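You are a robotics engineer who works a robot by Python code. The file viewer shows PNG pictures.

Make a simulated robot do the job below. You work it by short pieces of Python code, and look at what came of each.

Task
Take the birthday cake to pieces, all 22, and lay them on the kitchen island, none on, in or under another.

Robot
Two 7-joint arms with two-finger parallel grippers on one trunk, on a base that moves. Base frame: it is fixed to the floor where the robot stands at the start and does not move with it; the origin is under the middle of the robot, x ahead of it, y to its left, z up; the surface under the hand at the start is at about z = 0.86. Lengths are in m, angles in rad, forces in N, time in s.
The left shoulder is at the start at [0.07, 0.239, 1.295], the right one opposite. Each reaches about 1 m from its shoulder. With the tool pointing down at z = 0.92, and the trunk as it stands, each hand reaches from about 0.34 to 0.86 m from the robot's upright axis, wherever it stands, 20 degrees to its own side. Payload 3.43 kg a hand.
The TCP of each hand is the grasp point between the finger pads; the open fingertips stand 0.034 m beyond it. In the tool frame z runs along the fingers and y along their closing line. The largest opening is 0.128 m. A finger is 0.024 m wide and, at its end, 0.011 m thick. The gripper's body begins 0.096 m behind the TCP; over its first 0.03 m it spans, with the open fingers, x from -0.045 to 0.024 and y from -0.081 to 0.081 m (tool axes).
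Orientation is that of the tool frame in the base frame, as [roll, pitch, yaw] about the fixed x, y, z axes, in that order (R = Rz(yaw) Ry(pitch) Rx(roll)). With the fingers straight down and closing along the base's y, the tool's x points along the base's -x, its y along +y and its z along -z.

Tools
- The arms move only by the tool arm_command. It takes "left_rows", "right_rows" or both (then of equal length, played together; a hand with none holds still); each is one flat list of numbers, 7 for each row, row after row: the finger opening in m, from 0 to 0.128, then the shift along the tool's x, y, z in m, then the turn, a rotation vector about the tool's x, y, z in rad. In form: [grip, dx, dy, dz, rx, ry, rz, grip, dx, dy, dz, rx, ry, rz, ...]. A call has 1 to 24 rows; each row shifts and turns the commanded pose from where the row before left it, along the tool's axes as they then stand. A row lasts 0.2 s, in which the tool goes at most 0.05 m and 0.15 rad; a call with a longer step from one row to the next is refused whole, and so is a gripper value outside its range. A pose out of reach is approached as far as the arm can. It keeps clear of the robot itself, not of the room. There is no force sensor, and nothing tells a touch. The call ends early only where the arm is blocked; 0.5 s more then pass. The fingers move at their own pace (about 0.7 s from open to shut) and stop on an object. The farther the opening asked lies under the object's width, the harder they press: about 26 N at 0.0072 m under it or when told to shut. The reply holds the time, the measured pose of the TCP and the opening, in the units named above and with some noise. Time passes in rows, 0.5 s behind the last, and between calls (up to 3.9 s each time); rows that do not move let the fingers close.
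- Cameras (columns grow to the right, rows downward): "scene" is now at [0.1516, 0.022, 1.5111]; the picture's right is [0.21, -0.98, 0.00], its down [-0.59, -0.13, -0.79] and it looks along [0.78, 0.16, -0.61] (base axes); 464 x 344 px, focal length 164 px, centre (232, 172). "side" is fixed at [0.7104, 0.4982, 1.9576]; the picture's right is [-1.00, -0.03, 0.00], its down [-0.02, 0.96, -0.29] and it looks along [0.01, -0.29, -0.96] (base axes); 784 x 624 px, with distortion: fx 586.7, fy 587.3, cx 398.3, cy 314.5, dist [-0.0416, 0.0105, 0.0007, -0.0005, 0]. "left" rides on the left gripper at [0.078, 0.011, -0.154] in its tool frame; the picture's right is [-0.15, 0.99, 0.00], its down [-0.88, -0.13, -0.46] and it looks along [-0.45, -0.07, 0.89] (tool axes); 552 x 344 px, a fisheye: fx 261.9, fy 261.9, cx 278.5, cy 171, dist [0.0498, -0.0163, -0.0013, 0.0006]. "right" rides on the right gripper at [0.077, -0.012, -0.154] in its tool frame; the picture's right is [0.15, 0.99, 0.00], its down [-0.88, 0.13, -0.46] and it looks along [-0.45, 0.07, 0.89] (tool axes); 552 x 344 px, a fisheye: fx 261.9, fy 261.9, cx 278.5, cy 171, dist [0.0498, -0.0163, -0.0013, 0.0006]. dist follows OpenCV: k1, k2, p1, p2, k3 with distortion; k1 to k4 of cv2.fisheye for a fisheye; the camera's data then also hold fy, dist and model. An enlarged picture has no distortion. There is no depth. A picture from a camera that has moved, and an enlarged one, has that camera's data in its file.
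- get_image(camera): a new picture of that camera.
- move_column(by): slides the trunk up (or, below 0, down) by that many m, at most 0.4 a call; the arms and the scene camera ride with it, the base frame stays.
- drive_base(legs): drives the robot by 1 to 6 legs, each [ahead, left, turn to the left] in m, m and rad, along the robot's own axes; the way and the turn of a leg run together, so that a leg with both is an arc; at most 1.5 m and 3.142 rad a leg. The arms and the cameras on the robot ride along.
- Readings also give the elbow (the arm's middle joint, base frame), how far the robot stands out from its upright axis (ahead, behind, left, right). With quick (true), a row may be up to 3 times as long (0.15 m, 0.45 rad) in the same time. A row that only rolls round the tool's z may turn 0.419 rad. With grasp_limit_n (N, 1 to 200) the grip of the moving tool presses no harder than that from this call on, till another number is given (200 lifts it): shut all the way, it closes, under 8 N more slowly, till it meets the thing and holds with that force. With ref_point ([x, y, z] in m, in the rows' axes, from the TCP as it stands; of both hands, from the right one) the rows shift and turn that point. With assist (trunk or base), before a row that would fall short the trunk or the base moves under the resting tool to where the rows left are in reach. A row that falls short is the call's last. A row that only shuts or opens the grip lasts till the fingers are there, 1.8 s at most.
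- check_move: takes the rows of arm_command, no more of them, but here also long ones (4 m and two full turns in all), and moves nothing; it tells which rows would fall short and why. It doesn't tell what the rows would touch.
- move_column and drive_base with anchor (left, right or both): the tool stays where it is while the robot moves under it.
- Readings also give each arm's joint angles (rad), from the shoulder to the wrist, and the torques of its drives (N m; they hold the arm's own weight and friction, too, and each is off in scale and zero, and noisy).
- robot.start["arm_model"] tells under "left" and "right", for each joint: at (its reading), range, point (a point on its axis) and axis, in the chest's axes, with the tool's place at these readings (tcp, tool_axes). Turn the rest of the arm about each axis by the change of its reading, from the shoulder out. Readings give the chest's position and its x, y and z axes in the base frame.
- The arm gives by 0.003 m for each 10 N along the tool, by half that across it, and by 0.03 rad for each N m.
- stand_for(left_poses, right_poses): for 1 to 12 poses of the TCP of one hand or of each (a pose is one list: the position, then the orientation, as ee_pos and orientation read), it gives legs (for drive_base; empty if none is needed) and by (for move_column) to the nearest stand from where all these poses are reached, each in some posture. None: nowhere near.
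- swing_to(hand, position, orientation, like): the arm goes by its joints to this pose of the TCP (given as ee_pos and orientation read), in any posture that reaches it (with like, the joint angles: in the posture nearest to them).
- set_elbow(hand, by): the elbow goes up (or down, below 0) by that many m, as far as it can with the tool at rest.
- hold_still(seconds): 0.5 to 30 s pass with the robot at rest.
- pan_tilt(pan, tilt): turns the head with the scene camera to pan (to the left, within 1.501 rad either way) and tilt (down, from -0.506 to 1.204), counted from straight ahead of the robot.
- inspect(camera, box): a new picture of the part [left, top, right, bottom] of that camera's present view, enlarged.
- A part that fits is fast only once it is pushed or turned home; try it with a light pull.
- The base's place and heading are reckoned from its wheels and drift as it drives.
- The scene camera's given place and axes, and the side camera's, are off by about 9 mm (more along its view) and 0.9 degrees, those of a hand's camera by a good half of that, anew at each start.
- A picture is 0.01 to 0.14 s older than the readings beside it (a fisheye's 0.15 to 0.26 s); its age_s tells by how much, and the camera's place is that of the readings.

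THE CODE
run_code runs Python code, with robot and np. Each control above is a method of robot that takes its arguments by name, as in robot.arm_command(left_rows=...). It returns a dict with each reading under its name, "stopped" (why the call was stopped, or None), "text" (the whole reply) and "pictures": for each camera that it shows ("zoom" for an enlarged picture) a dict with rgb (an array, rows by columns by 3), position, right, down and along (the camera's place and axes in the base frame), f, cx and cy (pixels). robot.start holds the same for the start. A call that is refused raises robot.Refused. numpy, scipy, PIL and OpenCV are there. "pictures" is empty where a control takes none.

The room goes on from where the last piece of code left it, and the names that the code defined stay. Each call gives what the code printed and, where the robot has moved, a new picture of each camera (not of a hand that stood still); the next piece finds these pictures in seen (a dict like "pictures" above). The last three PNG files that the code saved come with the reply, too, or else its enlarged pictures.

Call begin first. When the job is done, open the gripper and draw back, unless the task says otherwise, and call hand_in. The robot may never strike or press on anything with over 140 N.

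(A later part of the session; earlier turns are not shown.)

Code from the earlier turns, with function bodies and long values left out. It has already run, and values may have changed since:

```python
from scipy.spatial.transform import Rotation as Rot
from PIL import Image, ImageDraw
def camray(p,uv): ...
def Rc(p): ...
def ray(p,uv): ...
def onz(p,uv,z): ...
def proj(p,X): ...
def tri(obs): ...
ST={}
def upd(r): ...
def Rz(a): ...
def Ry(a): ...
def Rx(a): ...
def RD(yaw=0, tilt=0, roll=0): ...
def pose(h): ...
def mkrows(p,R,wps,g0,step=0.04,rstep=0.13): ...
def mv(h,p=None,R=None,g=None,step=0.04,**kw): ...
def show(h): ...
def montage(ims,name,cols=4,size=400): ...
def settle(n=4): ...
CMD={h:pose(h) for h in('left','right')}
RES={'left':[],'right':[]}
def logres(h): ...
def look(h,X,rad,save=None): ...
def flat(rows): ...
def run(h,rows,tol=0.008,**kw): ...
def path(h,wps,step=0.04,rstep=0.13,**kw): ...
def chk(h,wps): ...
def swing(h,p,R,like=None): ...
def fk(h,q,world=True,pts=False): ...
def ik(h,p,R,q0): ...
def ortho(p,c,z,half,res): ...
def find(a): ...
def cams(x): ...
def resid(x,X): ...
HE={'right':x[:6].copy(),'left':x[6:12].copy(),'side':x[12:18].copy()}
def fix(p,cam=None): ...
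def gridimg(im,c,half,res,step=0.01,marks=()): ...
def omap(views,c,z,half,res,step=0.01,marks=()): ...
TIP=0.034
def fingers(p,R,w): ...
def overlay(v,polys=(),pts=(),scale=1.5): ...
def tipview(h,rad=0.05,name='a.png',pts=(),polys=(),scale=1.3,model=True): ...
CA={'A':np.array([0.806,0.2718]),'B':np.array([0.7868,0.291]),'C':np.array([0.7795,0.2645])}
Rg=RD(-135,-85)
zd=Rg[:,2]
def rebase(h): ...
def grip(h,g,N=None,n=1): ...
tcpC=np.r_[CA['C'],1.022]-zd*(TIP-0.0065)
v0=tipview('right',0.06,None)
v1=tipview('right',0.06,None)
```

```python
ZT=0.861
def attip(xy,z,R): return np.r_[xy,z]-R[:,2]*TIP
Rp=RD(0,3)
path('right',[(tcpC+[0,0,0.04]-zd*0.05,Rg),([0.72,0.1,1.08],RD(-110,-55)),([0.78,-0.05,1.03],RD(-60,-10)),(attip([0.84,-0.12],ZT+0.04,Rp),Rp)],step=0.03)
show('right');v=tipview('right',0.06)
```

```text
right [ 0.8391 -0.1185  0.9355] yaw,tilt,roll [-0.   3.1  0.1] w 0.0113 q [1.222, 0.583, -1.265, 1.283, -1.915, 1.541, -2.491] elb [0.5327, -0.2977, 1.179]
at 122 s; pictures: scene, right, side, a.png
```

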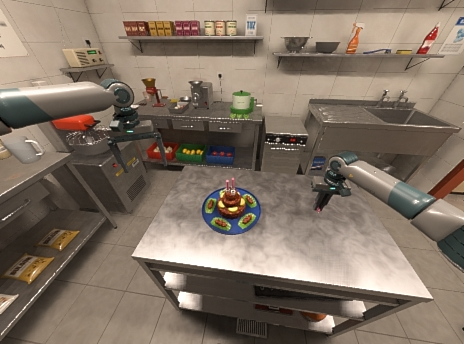

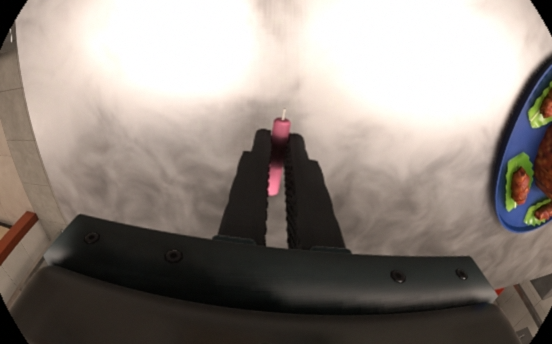

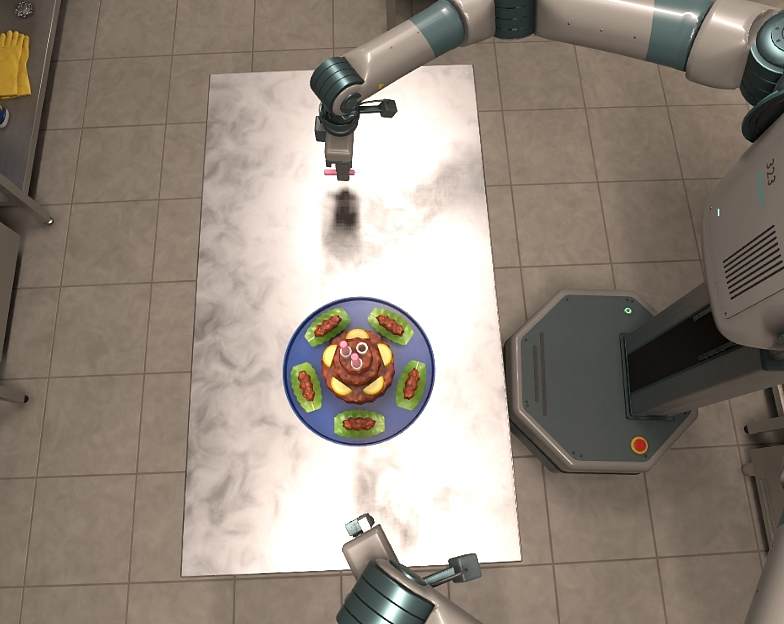

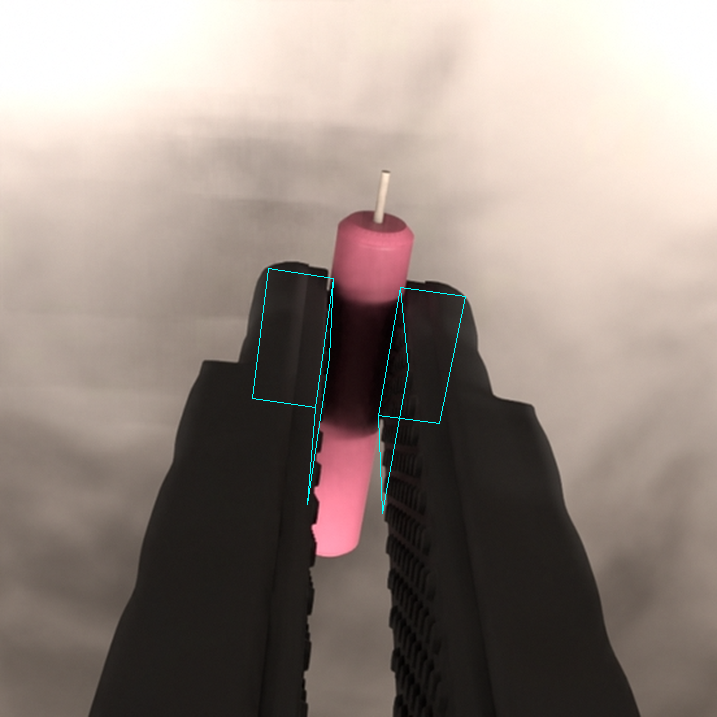

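```python
def lower(h,xy,zs,R):
    for z in zs:
        path(h,[(attip(xy,z,R),R,None,0.006)])
        print('%.4f'%z,RES[h][-1]*1000,ST[h+'_joint torques'])
lower('right',[0.84,-0.12],[0.872,0.866,0.864,0.8625,0.8615],Rp)
def sideview(X,rad,cam='side'):
    v=look(cam,X,rad); return fix(v) if cam in HE else v
a=sideview([0.84,-0.12,0.87],0.08)
b=look('scene',[0.84,-0.12,0.87],0.12)
c=tipview('right',0.06,None)
montage([a['rgb'],b['rgb'],c['rgb']],'a.png',3,500)
```

```text
0.8720 [-0.0206  1.1     0.8466 -3.5875 -0.6412  0.4035] [30.57, 2.49, 9.3, 1.84, -0.1, 0.02, -0.13]
0.8660 [-1.3206  0.4     1.6466 -3.5875 -0.6412  0.4035] [29.93, 3.09, 9.34, 1.29, -0.09, 0.04, -0.21]
0.8640 [-1.4206  1.5     1.3466 -2.5878 -3.6409  0.4523] [30.27, 3.11, 9.27, 1.26, -0.09, 0.11, -0.24]
0.8625 [-1.2206  0.9    -0.2534 -2.5878 -3.6409  0.4523] [30.64, 2.14, 9.17, 1.26, 0.04, 0.09, -0.18]
0.8615 [-0.0206  0.8     0.8466 -2.5878 -3.6409  0.4523] [30.21, 1.95, 8.74, 1.41, -0.07, 0.09, -0.15]
at 126 s; pictures: scene, right, side, a.png
```

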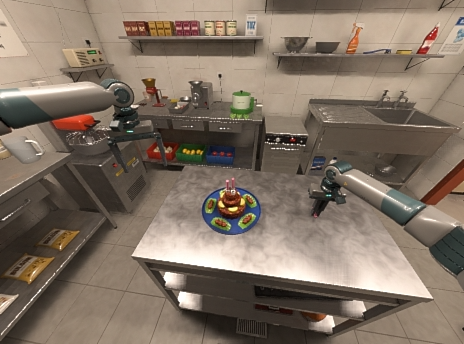

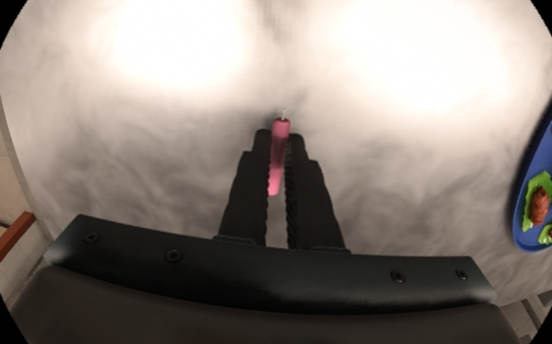

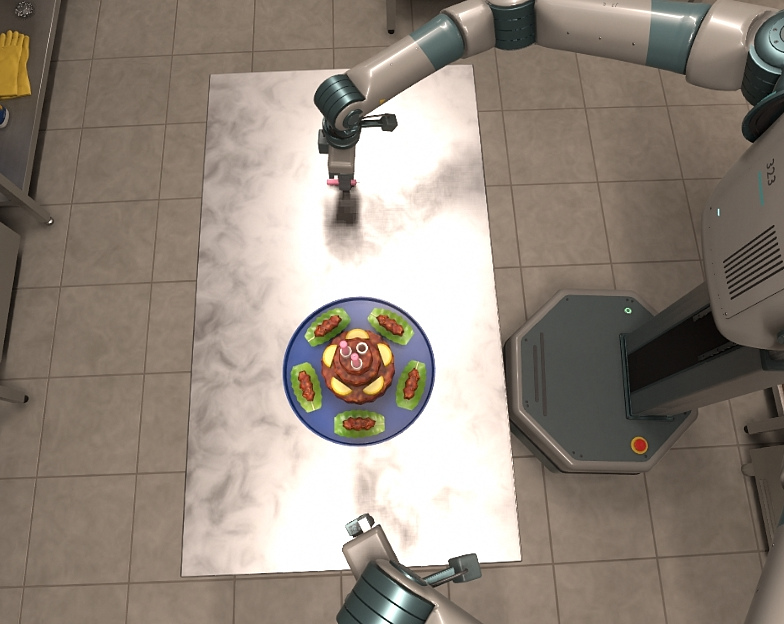

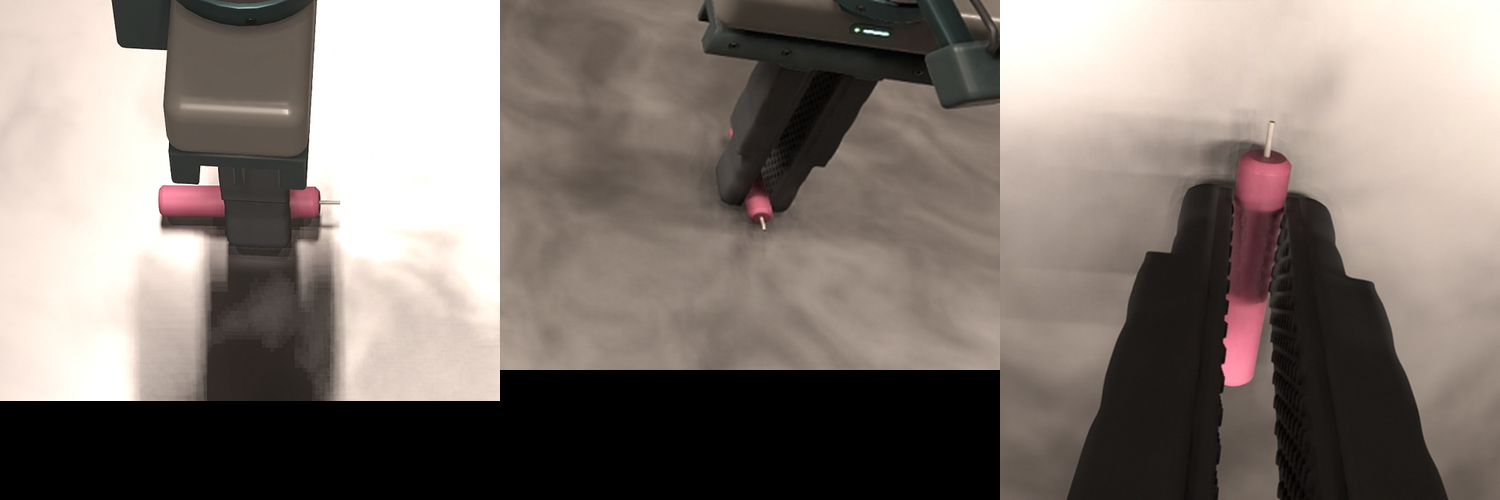

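```python
lower('right',[0.84,-0.12],[0.8605,0.8597],Rp)
run('right',[[g,0,0,0,0,0,0] for g in(0.006,0.009,0.012,0.015,0.018,0.021,0.024)])
a=tipview('right',0.06,None)
upd(robot.hold_still(seconds=2))
b=tipview('right',0.06,None)
montage([a['rgb'],b['rgb']],'a.png',2,500)
```

```text
0.8605 [-0.0206  0.8     1.7466 -2.5878 -3.6409  0.4523] [30.86, 2.98, 9.01, 1.97, -0.06, 0.15, -0.12]
0.8597 [-0.5206  2.2     1.2466 -2.5878 -3.6409  0.4523] [30.89, 2.52, 9.41, 1.88, -0.1, 0.14, -0.16]
at 130 s; pictures: scene, right, side, a.png
```

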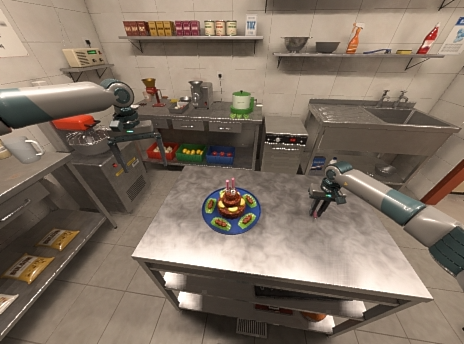

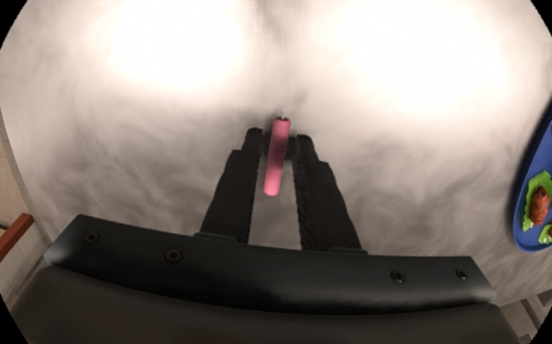

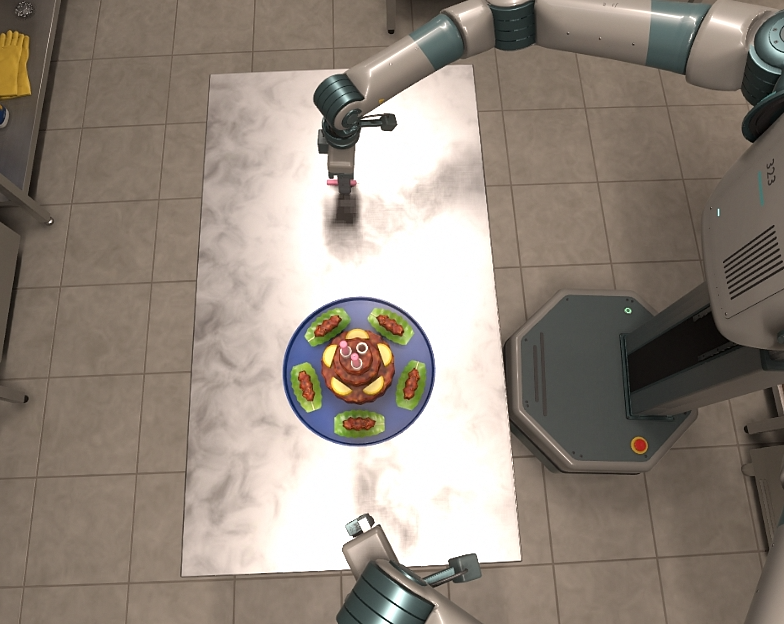

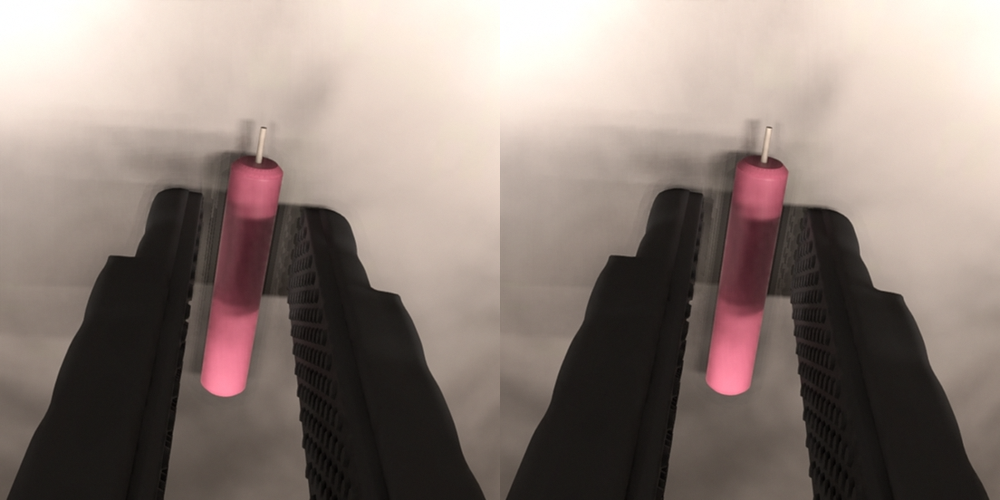

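```python
ims=[]
for i in range(4):
    ims.append(tipview('right',0.06,None)['rgb']);upd(robot.hold_still(seconds=2))
def pink(im):
    a=im.astype(int);m=(a[...,0]>1.45*a[...,1])&(a[...,2]>1.03*a[...,1])&(a[...,0]>90);y,x=np.nonzero(m);return round(x.mean(),1),round(y.mean(),1),len(x)
print([pink(i) for i in [a['rgb'],b['rgb']]+ims])
```

```text
[(np.float64(260.7), np.float64(310.6), 10568), (np.float64(266.6), np.float64(309.3), 10361), (np.float64(266.7), np.float64(308.9), 10501), (np.float64(265.1), np.float64(307.8), 11241), (np.float64(264.3), np.float64(309.0), 10590), (np.float64(264.8), np.float64(308.5), 10914)]
at 138 s; pictures: scene, side, 222_zoom.png, 225_zoom.png, 228_zoom.png
```

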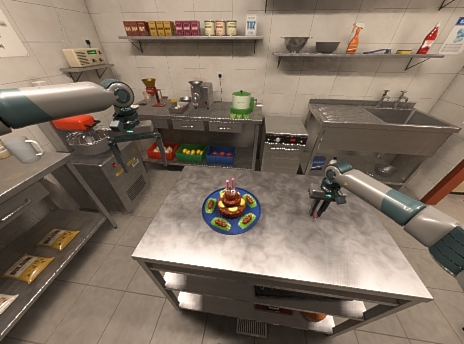

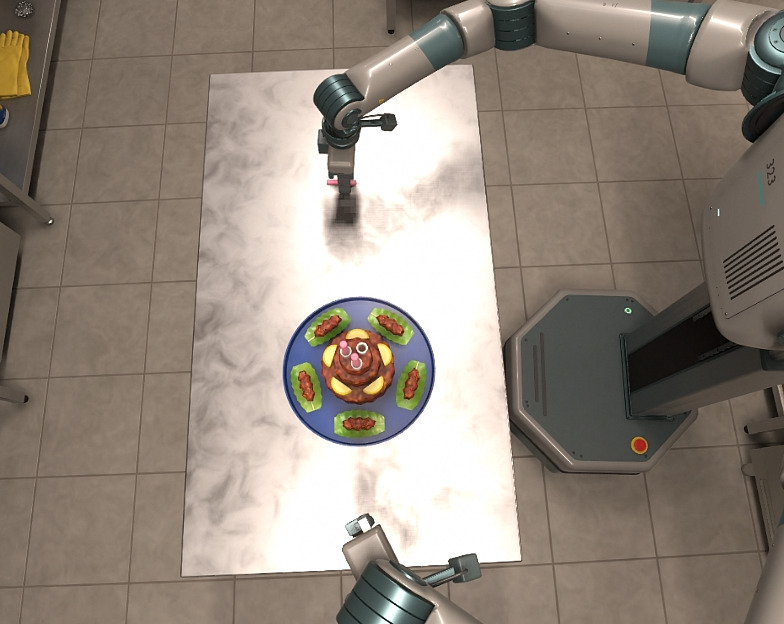

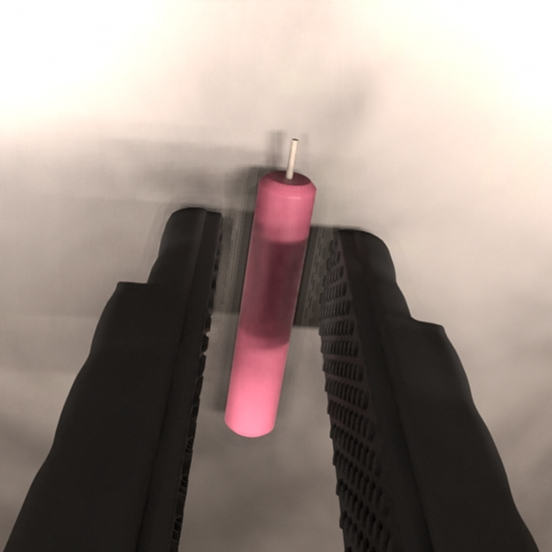

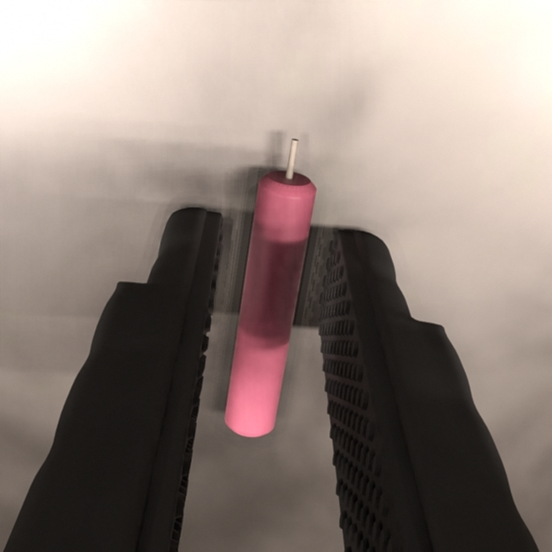

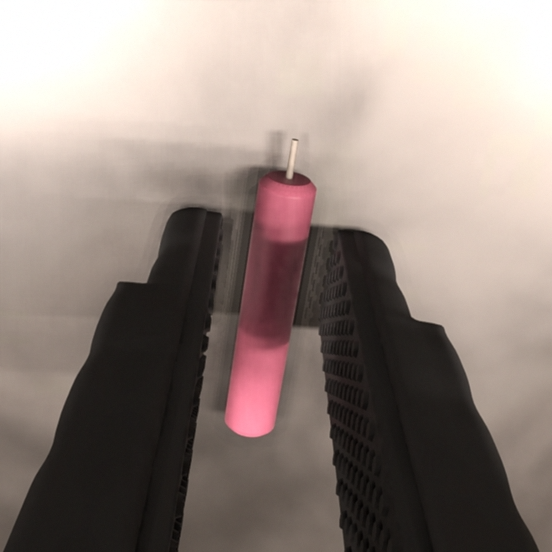

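```python
def up(h,dz,step=0.02,g=None):
    p,R=CMD[h];return path(h,[(p+[0,0,dz],R,g,step)])
up('right',0.03,0.008)
Rg=RD(-90,-85);zd=Rg[:,2]
tcp=np.r_[CA['A'],1.020]-zd*(TIP-0.0060)
path('right',[([0.80,-0.08,1.03],RD(-20,0),0.028),([0.80,0.05,1.08],RD(-90,-40))]);show('right')
path('right',[(tcp-zd*0.06,Rg)]);show('right')
path('right',[(tcp-zd*0.025,Rg,None,0.02)]);show('right')
v=tipview('right',0.06,pts=[np.r_[CA[k],z] for k in'AB' for z in(0.997,1.02,1.045)])
```

```text
right [0.7989 0.0514 1.0824] yaw,tilt,roll [-89.8 -40.   -0.1] w 0.0277 q [1.127, 0.524, -0.862, 1.454, -1.52, 1.478, -0.799] elb [0.5327, -0.2837, 1.1517]
right [0.8063 0.1846 1.0288] yaw,tilt,roll [-89.7 -85.2   0.7] w 0.0277 q [0.766, 0.246, -0.585, 1.199, -1.18, 1.164, -1.325] elb [0.4909, -0.176, 1.0111]
right [0.8056 0.2204 1.0255] yaw,tilt,roll [-89.9 -85.1   0.3] w 0.0277 q [0.775, 0.194, -0.613, 1.18, -1.208, 1.122, -1.321] elb [0.4948, -0.1529, 1.012]
at 146 s; pictures: scene, right, side, a.png
```

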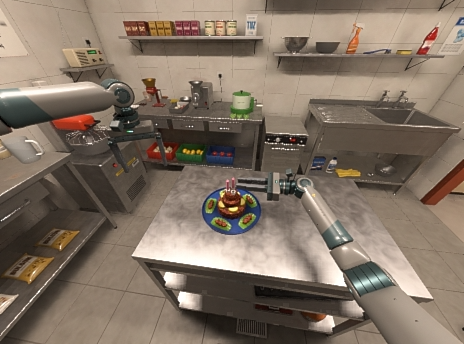

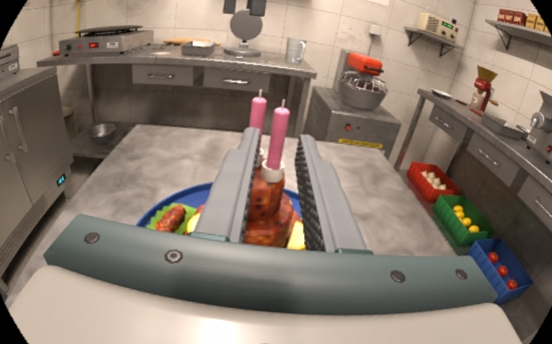

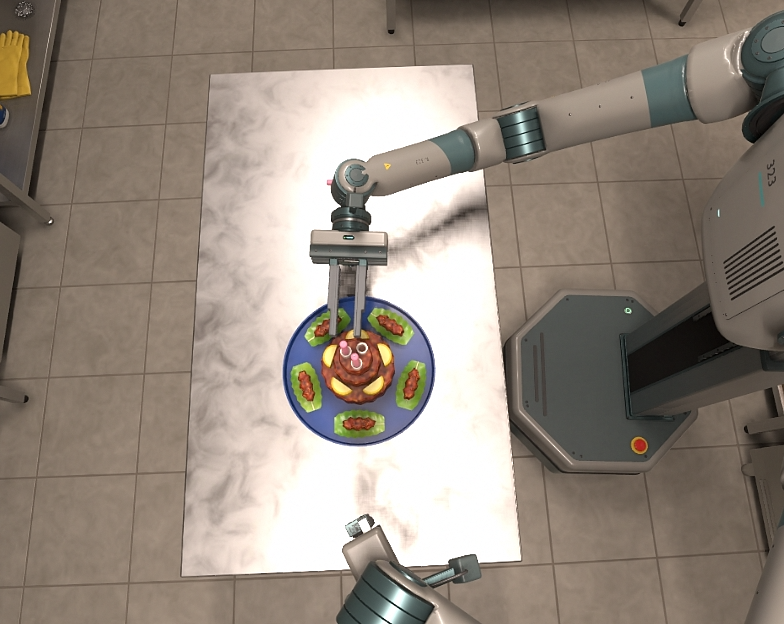

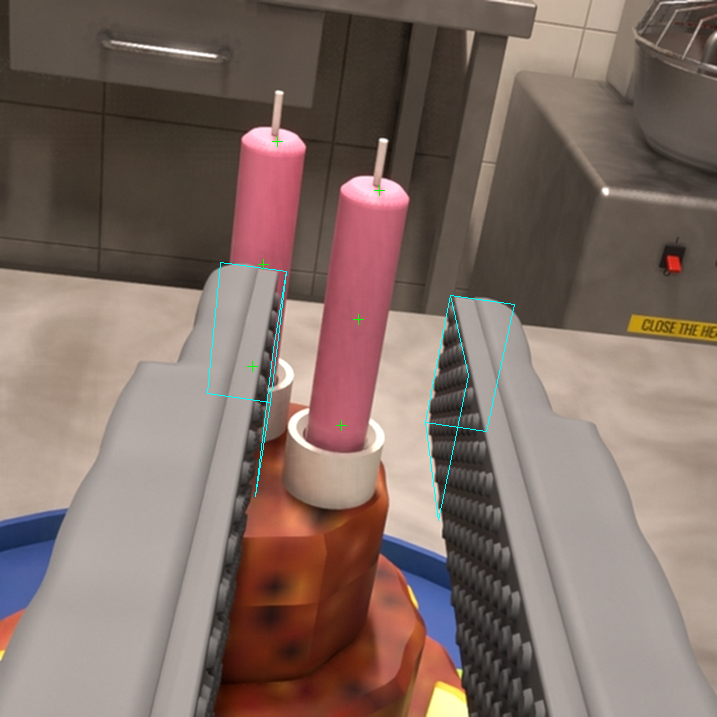

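```python
def takecandle(tcp,Rg):
    path('right',[(tcp,Rg,None,0.008)])
    w=grip('right',0.0,10,3);print('w',w);assert 0.009<w<0.014
    v0=tipview('right',0.06,None)
    path('right',[(tcp+[0,0,0.018],Rg,None,0.004),(tcp+[0,0,0.04],Rg,None,0.008)])
    v1=tipview('right',0.06,None);return [v0['rgb'],v1['rgb']]
def laycandle(xy):
    Rp=RD(0,3)
    path('right',[(attip(xy,ZT+0.04,Rp),Rp)],step=0.03)
    v2=tipview('right',0.06,None);assert ST['right_grip_width']>0.009
    lower('right',xy,[0.868,0.862,0.860],Rp)
    run('right',[[g,0,0,0,0,0,0] for g in(0.006,0.009,0.012,0.015,0.018,0.021,0.024)])
    upd(robot.hold_still(seconds=3))
    v3=tipview('right',0.06,None);up('right',0.03,0.008)
    return [v2['rgb'],v3['rgb']]
ims=takecandle(tcp,Rg)
path('right',[(tcp+[0,0,0.04]-zd*0.06,Rg),([0.80,0.05,1.08],RD(-90,-40)),([0.80,-0.03,1.02],RD(-40,-5))],step=0.03)
ims+=laycandle([0.84,-0.065])
montage(ims,'a.png',4,400)
```

```text
w 0.0112
0.8680 [-1.4206  0.3     0.9466 -1.5933 -1.6373 -3.6773] [30.82, 2.34, 8.68, 1.99, 0.0, 0.09, -0.16]
0.8620 [-1.4206  0.6     1.1466 -2.5944 -1.6316 -6.7305] [30.98, 1.71, 9.45, 1.54, 0.01, 0.05, -0.22]
0.8600 [-1.4206  1.3     0.9466 -2.5944 -1.6316 -6.7305] [31.35, 1.39, 9.22, 1.98, -0.05, 0.15, -0.27]
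at 166 s; pictures: scene, right, side, a.png
```

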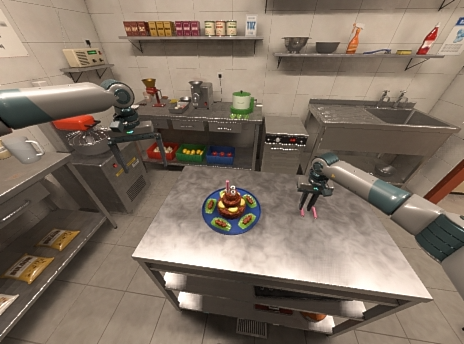

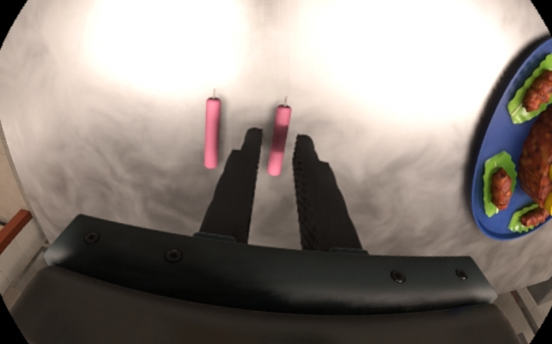

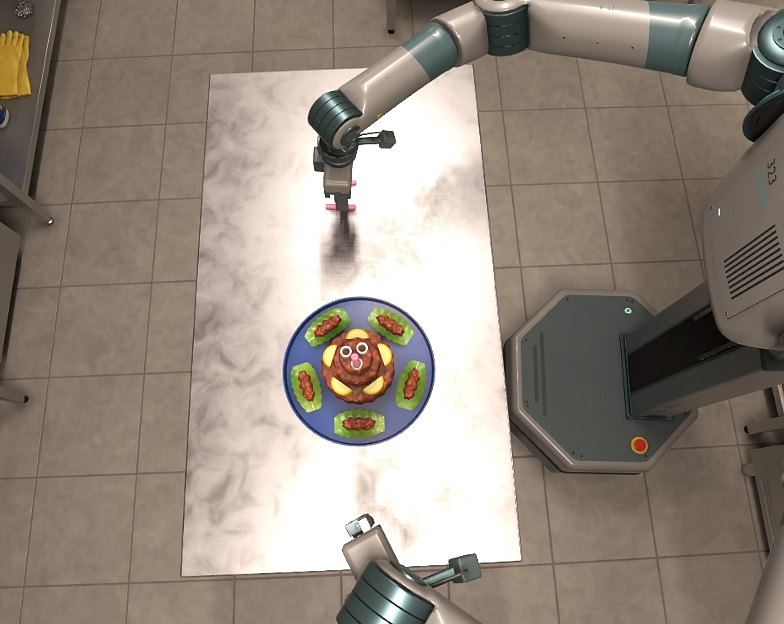

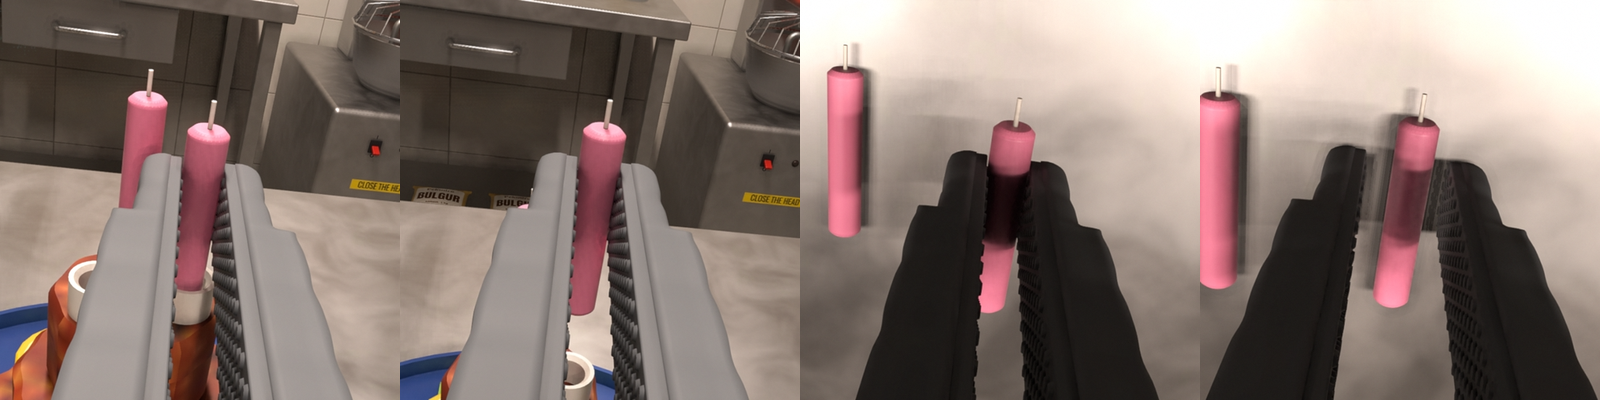

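```python
RES['right']=RES['right'][-12:];rebase('right')
Rg=RD(-90,-85);zd=Rg[:,2]
tcp=np.r_[CA['B'],1.021]-zd*(TIP-0.0060)
path('right',[([0.80,-0.03,1.03],RD(-20,0),0.028),([0.79,0.07,1.08],RD(-90,-40)),(tcp-zd*0.06,Rg),(tcp-zd*0.025,Rg,None,0.02)]);show('right')
v=tipview('right',0.06,None);i0=overlay(v,pts=[np.r_[CA['B'],z] for z in(0.997,1.02,1.045)])
ims=[i0]+takecandle(tcp,Rg)
path('right',[(tcp+[0,0,0.04]-zd*0.06,Rg),([0.80,0.07,1.08],RD(-90,-40)),([0.80,0.0,1.02],RD(-40,-5))],step=0.03)
ims+=laycandle([0.84,-0.01])
montage(ims,'a.png',5,320)
```

```text
rebase right [-0.502   1.0453  1.0475  0.0809  0.0451 -4.5014]
right [0.7846 0.2391 1.0243] yaw,tilt,roll [-91.4 -85.3  -1.4] w 0.0285 q [0.75, 0.204, -0.656, 1.264, -1.213, 1.063, -1.278] elb [0.4842, -0.1584, 1.0009]
w 0.0111
0.8680 [-1.5206  1.4    -2.1534 -0.5907 -3.6403  0.5606] [31.95, 0.04, 8.98, 1.56, -0.02, 0.04, -0.27]
0.8620 [-0.3206  1.9     0.4466 -0.5907 -3.6403  0.5606] [30.62, 0.28, 8.97, 1.07, -0.15, 0.06, -0.14]
0.8600 [-0.2206  1.8     2.1466 -0.5901 -5.6403  0.56  ] [29.44, -0.38, 7.63, 1.07, -0.23, 0.0, -0.24]
at 191 s; pictures: scene, right, side, a.png
```

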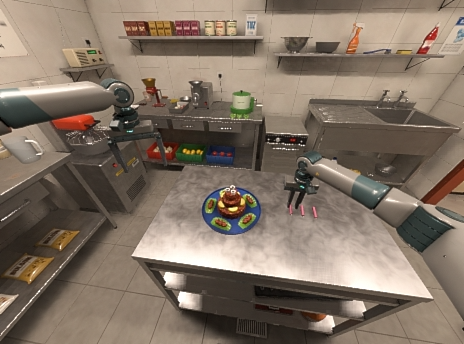

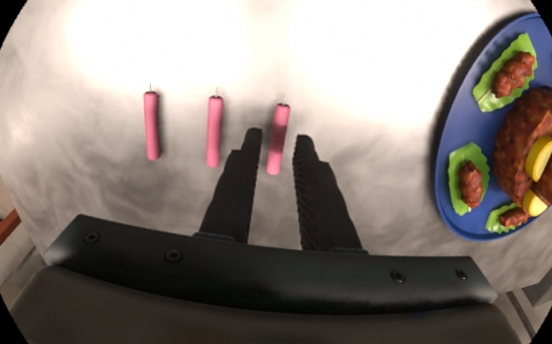

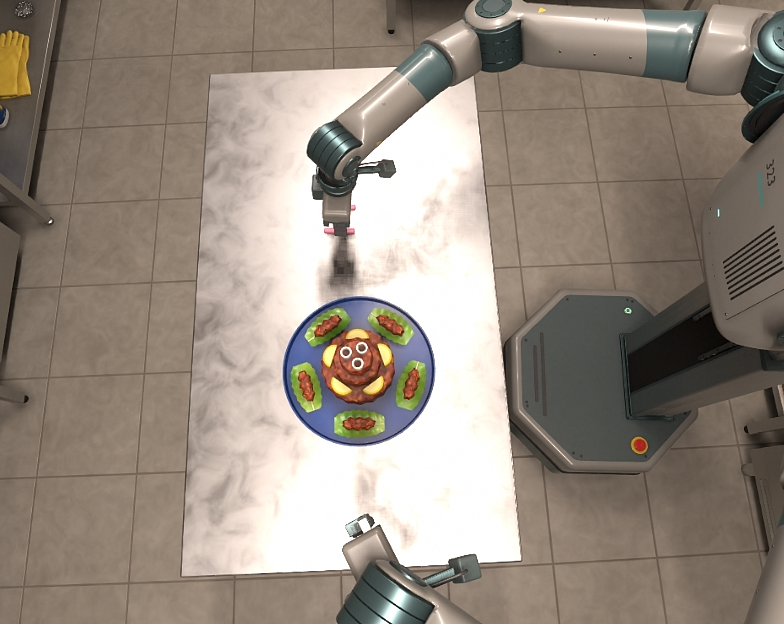

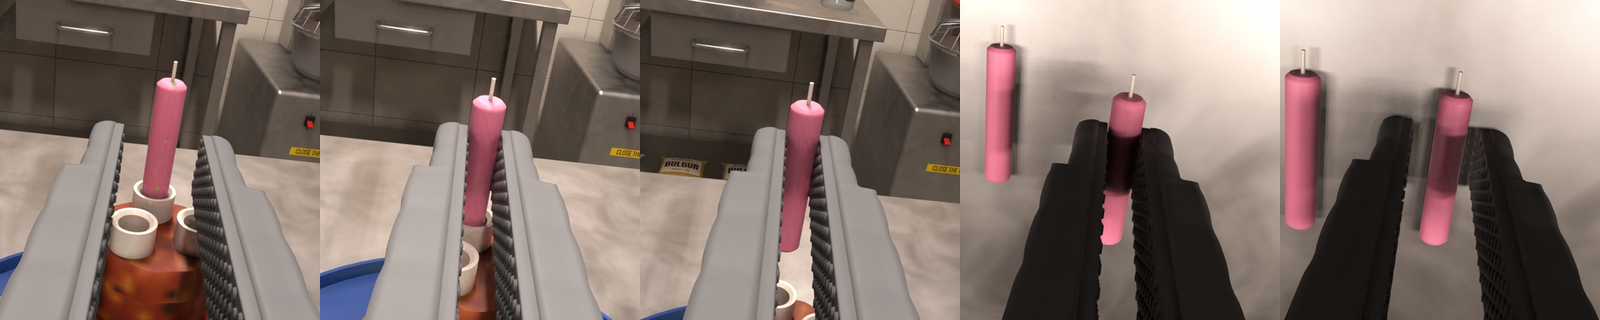

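```python
def circ(c,r,z,n=36):
    a=np.linspace(0,2*np.pi,n,endpoint=False);return np.c_[c[0]+r*np.cos(a),c[1]+r*np.sin(a),np.full(n,z)]
R=RD(0);cT=np.array([0.7908,0.2757])
path('right',[(attip([0.80,0.03],1.03,R),R,0.078),(attip(cT,1.03,R),R)])
v=tipview('right',0.08,polys=[circ(cT,0.027,0.984),circ(cT,0.041,0.947)]);show('right')
```

```text
right [0.7897 0.2744 1.0639] yaw,tilt,roll [ 0.2 -0.1  0. ] w 0.0778 q [1.478, -0.117, -1.351, 0.991, -1.778, 1.709, -2.059] elb [0.5986, -0.0067, 1.2626]
at 194 s; pictures: scene, right, side, a.png
```

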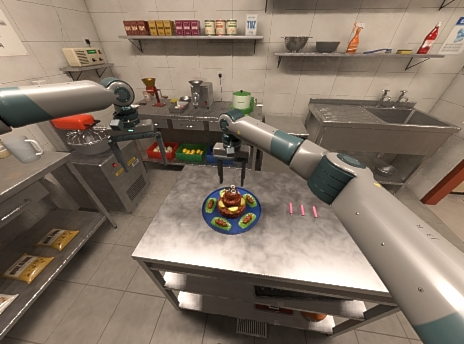

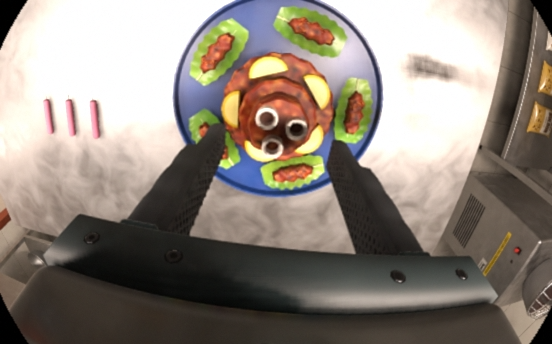

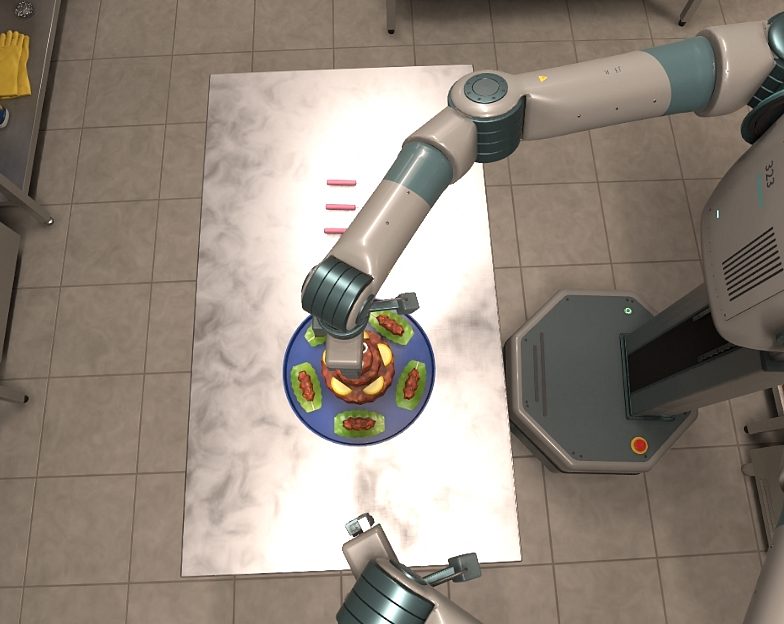

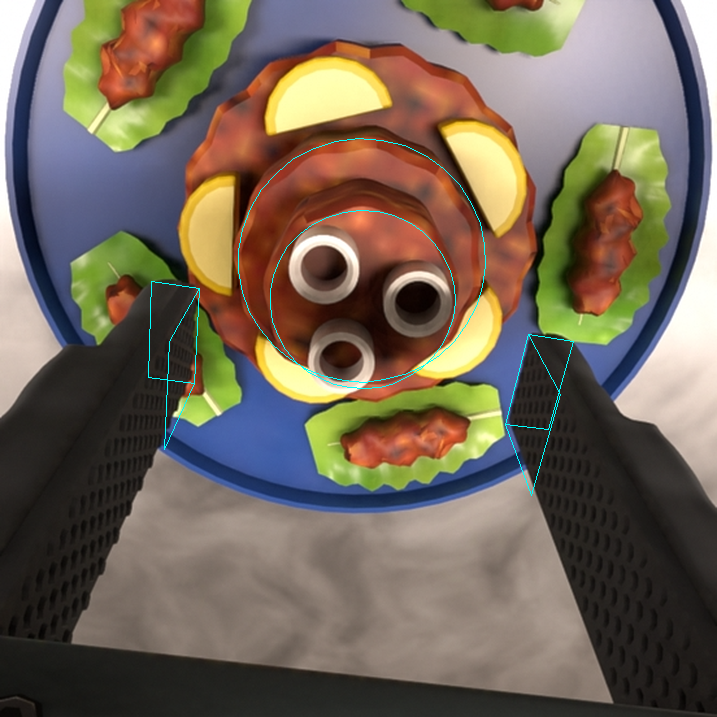

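```python
path('right',[(attip(cT,0.99,R),R,None,0.02),(attip(cT,0.954,R),R,None,0.01)])
print(grip('right',0.0,15,3))
v0=tipview('right',0.08,None)
up('right',0.012,0.004);print(RES['right'][-1]*1000,ST['right_joint torques'])
b=look('scene',[0.79,0.275,0.95],0.13)
up('right',0.03,0.01)
c=look('scene',[0.79,0.275,0.95],0.13)
montage([v0['rgb'],b['rgb'],c['rgb']],'a.png',3,500)
```

```text
0.057
[-1.8    -0.7    -1.3    -0.5921 -2.0002  0.5921] [33.84, -5.2, 8.96, 1.15, 0.15, 0.19, -0.25]
at 200 s; pictures: scene, right, side, a.png
```

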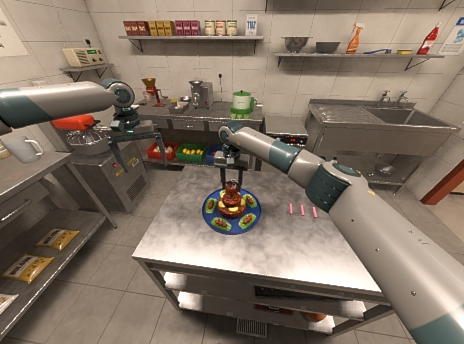

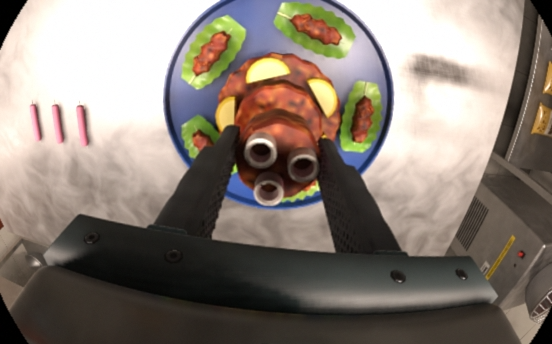

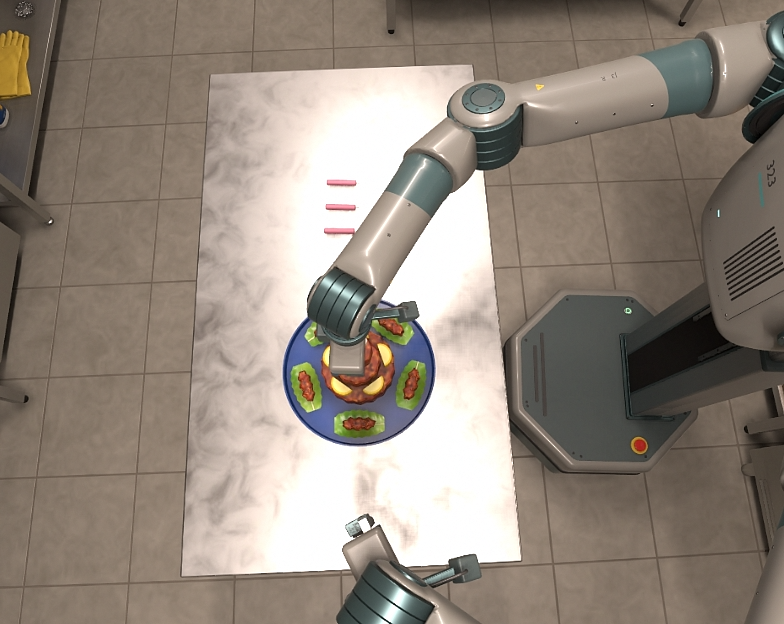

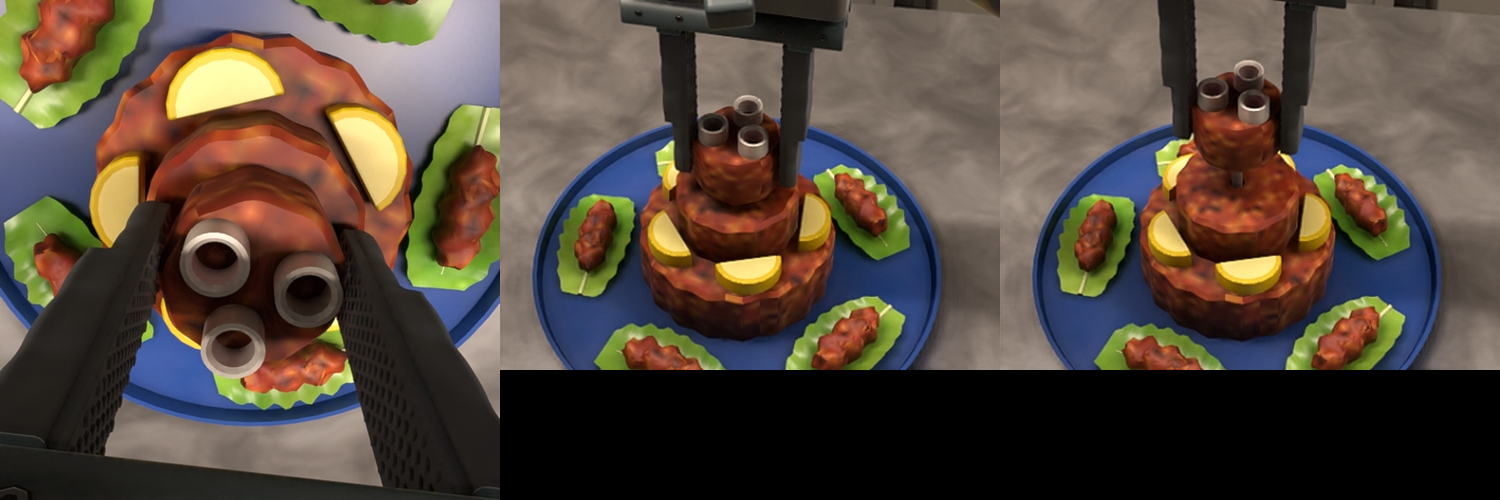

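```python
path('left',[([0.76,0.56,1.1],RD(90,-30)),([0.79,0.50,1.0],RD(90,-80))]);show('left')
v=fix(look('left',[0.79,0.275,0.97],0.09));Image.fromarray(overlay(v,pts=[np.r_[cT,z] for z in(0.948,0.96,0.97,0.98,0.99)])).save('a.png')
b=look('scene',[0.79,0.275,0.97],0.08,'b.png')
```

```text
left [0.7917 0.5003 0.9985] yaw,tilt,roll [ 89.9 -80.2   0. ] w 0.1282 q [1.086, 0.784, -1.304, 0.717, 2.787, -1.6, 1.246] elb [0.473, 0.6689, 1.1528]
at 205 s; pictures: scene, left, side, a.png, b.png
```

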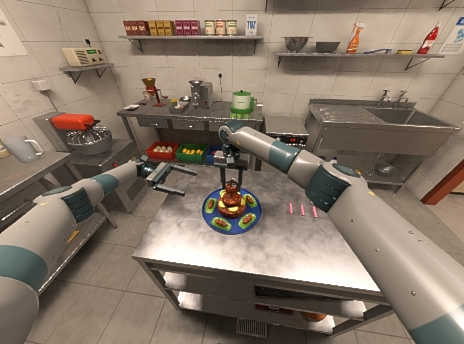

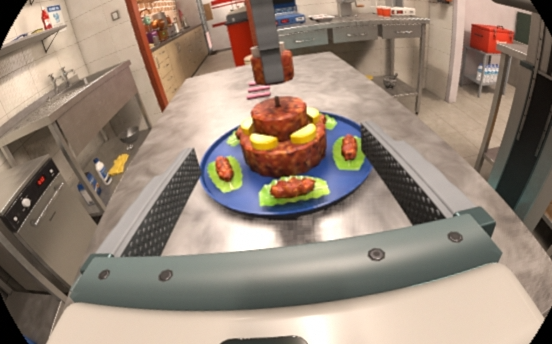

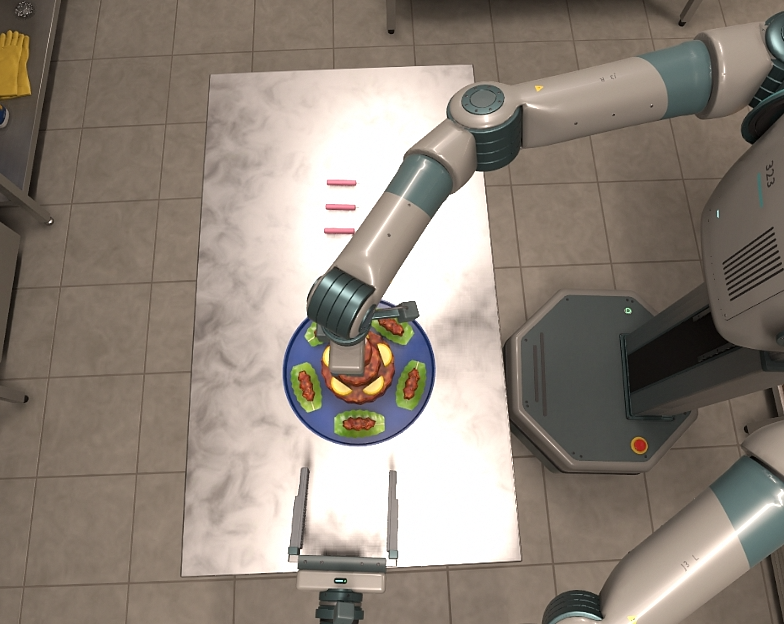

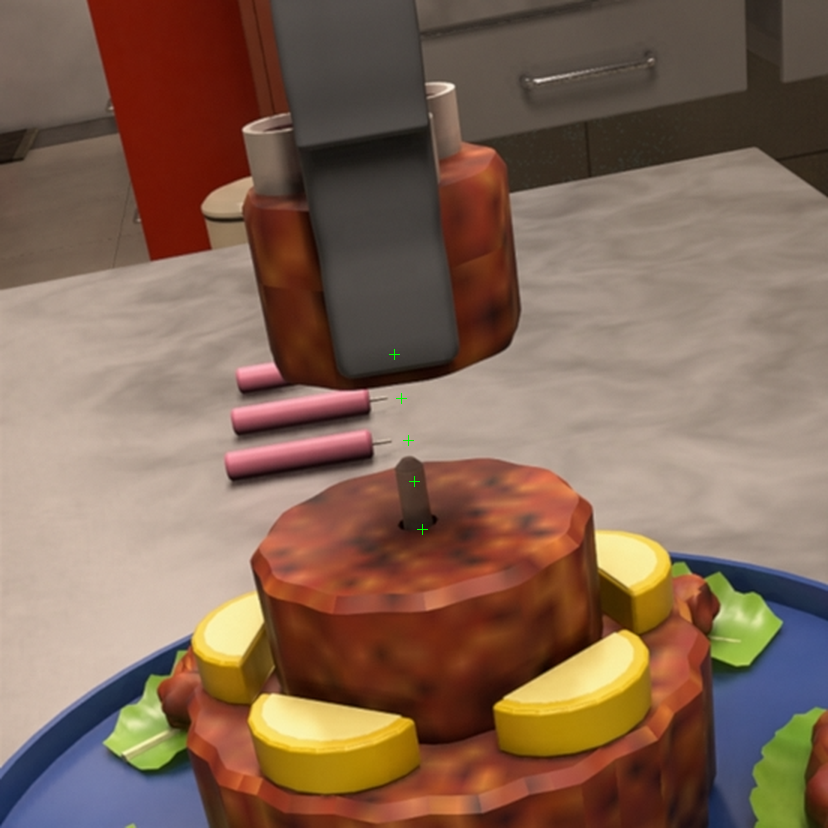

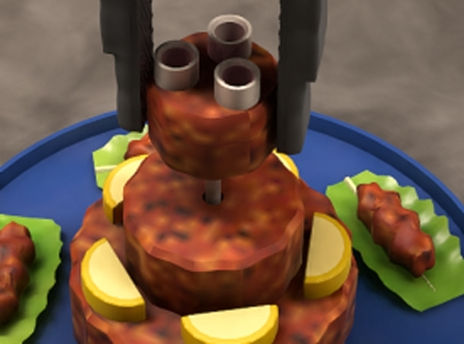

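```python
path('left',[([0.76,0.56,1.1],RD(90,-30)),([0.70,0.6,1.12],RD(30))])
def place(h,xy,ztip,R,gopen,zsafe=None,pre=None,rise=0.06):
    p,Rn=CMD[h];z0=zsafe or (p+Rn[:,2]*TIP)[2]
    w0=ST[h+'_grip_width']
    path(h,(pre or [])+[(attip(xy,z0,R),R),(attip(xy,ztip+0.02,R),R,None,0.025)],step=0.035)
    w=ST[h+'_grip_width'];assert w>w0-0.004,('lost',w,w0)
    lower(h,xy,[ztip+0.004,ztip+0.001,ztip],R)
    run(h,[[g,0,0,0,0,0,0] for g in list(np.linspace(w-0.003,gopen,5))+[gopen]])
    v=tipview(h,0.08,None)
    path(h,[(attip(xy,ztip+0.02,R),R,None,0.008),(attip(xy,ztip+rise,R),R,None,0.03)])
    return v['rgb']
im=place('right',[0.86,-0.195],0.8668,RD(-90),0.075,rise=0.08)
Image.fromarray(im).save('a.png')
```

```text
0.8708 [-0.6    -1.2     2.3    -1.9966 -1.5969  4.2053] [32.12, 4.35, 8.69, 2.36, 0.0, 0.09, -0.15]
0.8678 [ 0.3    -0.7     1.5    -2.0012  0.5884  4.2031] [31.94, 4.7, 8.64, 2.18, 0.11, 0.13, -0.1]
0.8668 [-0.2    -0.5     1.4    -2.0012  0.5884  4.2031] [32.39, 3.88, 8.21, 1.68, -0.01, 0.16, -0.18]
at 219 s; pictures: scene, right, left, side, a.png
```

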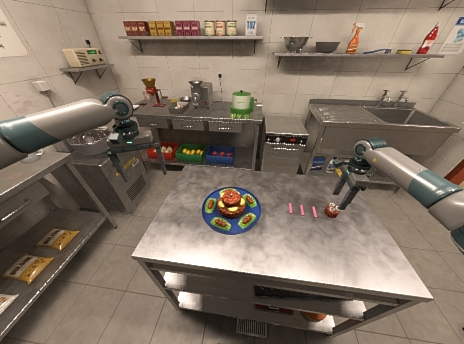

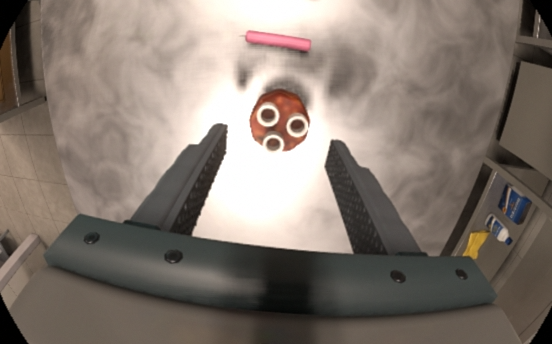

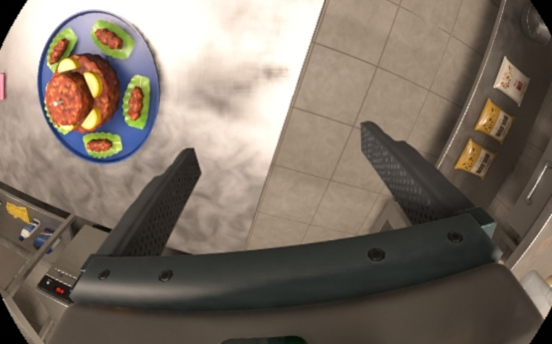

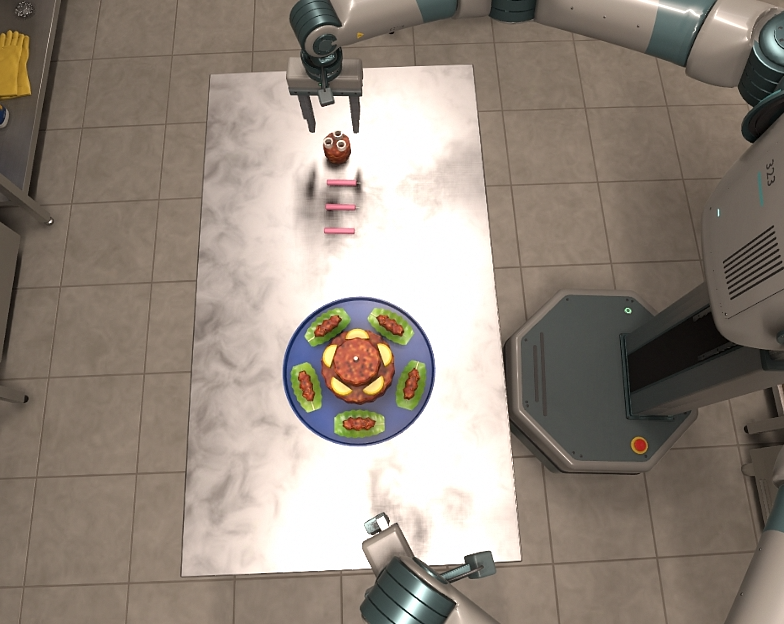

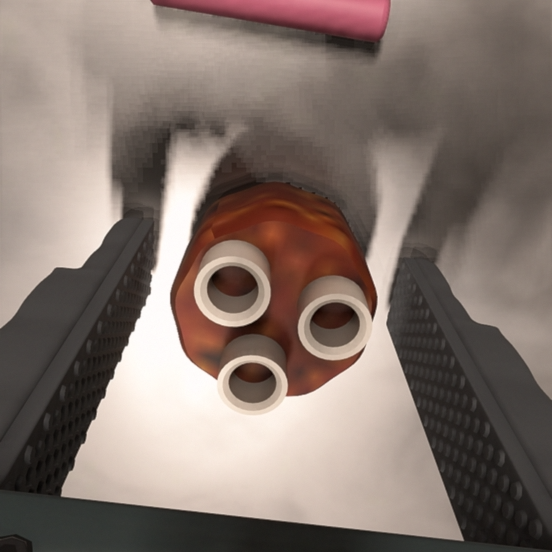

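```python
R=RD(0)
path('right',[(attip([0.82,-0.1],1.0,R),RD(-60),0.105),(attip(cT,1.0,R),R)])
v=tipview('right',0.09,polys=[circ(cT,0.041,0.947)],pts=[np.r_[cT,0.948],np.r_[cT,0.965]]);show('right')
s=sideview([0.79,0.275,0.95],0.08)
```

```text
right [0.7892 0.2752 1.035 ] yaw,tilt,roll [ 0.3 -0.2 -0.2] w 0.1041 q [1.44, -0.119, -1.37, 0.986, -1.801, 1.679, -2.07] elb [0.5997, -0.0093, 1.2478]
at 223 s; pictures: scene, right, side, a.png
```

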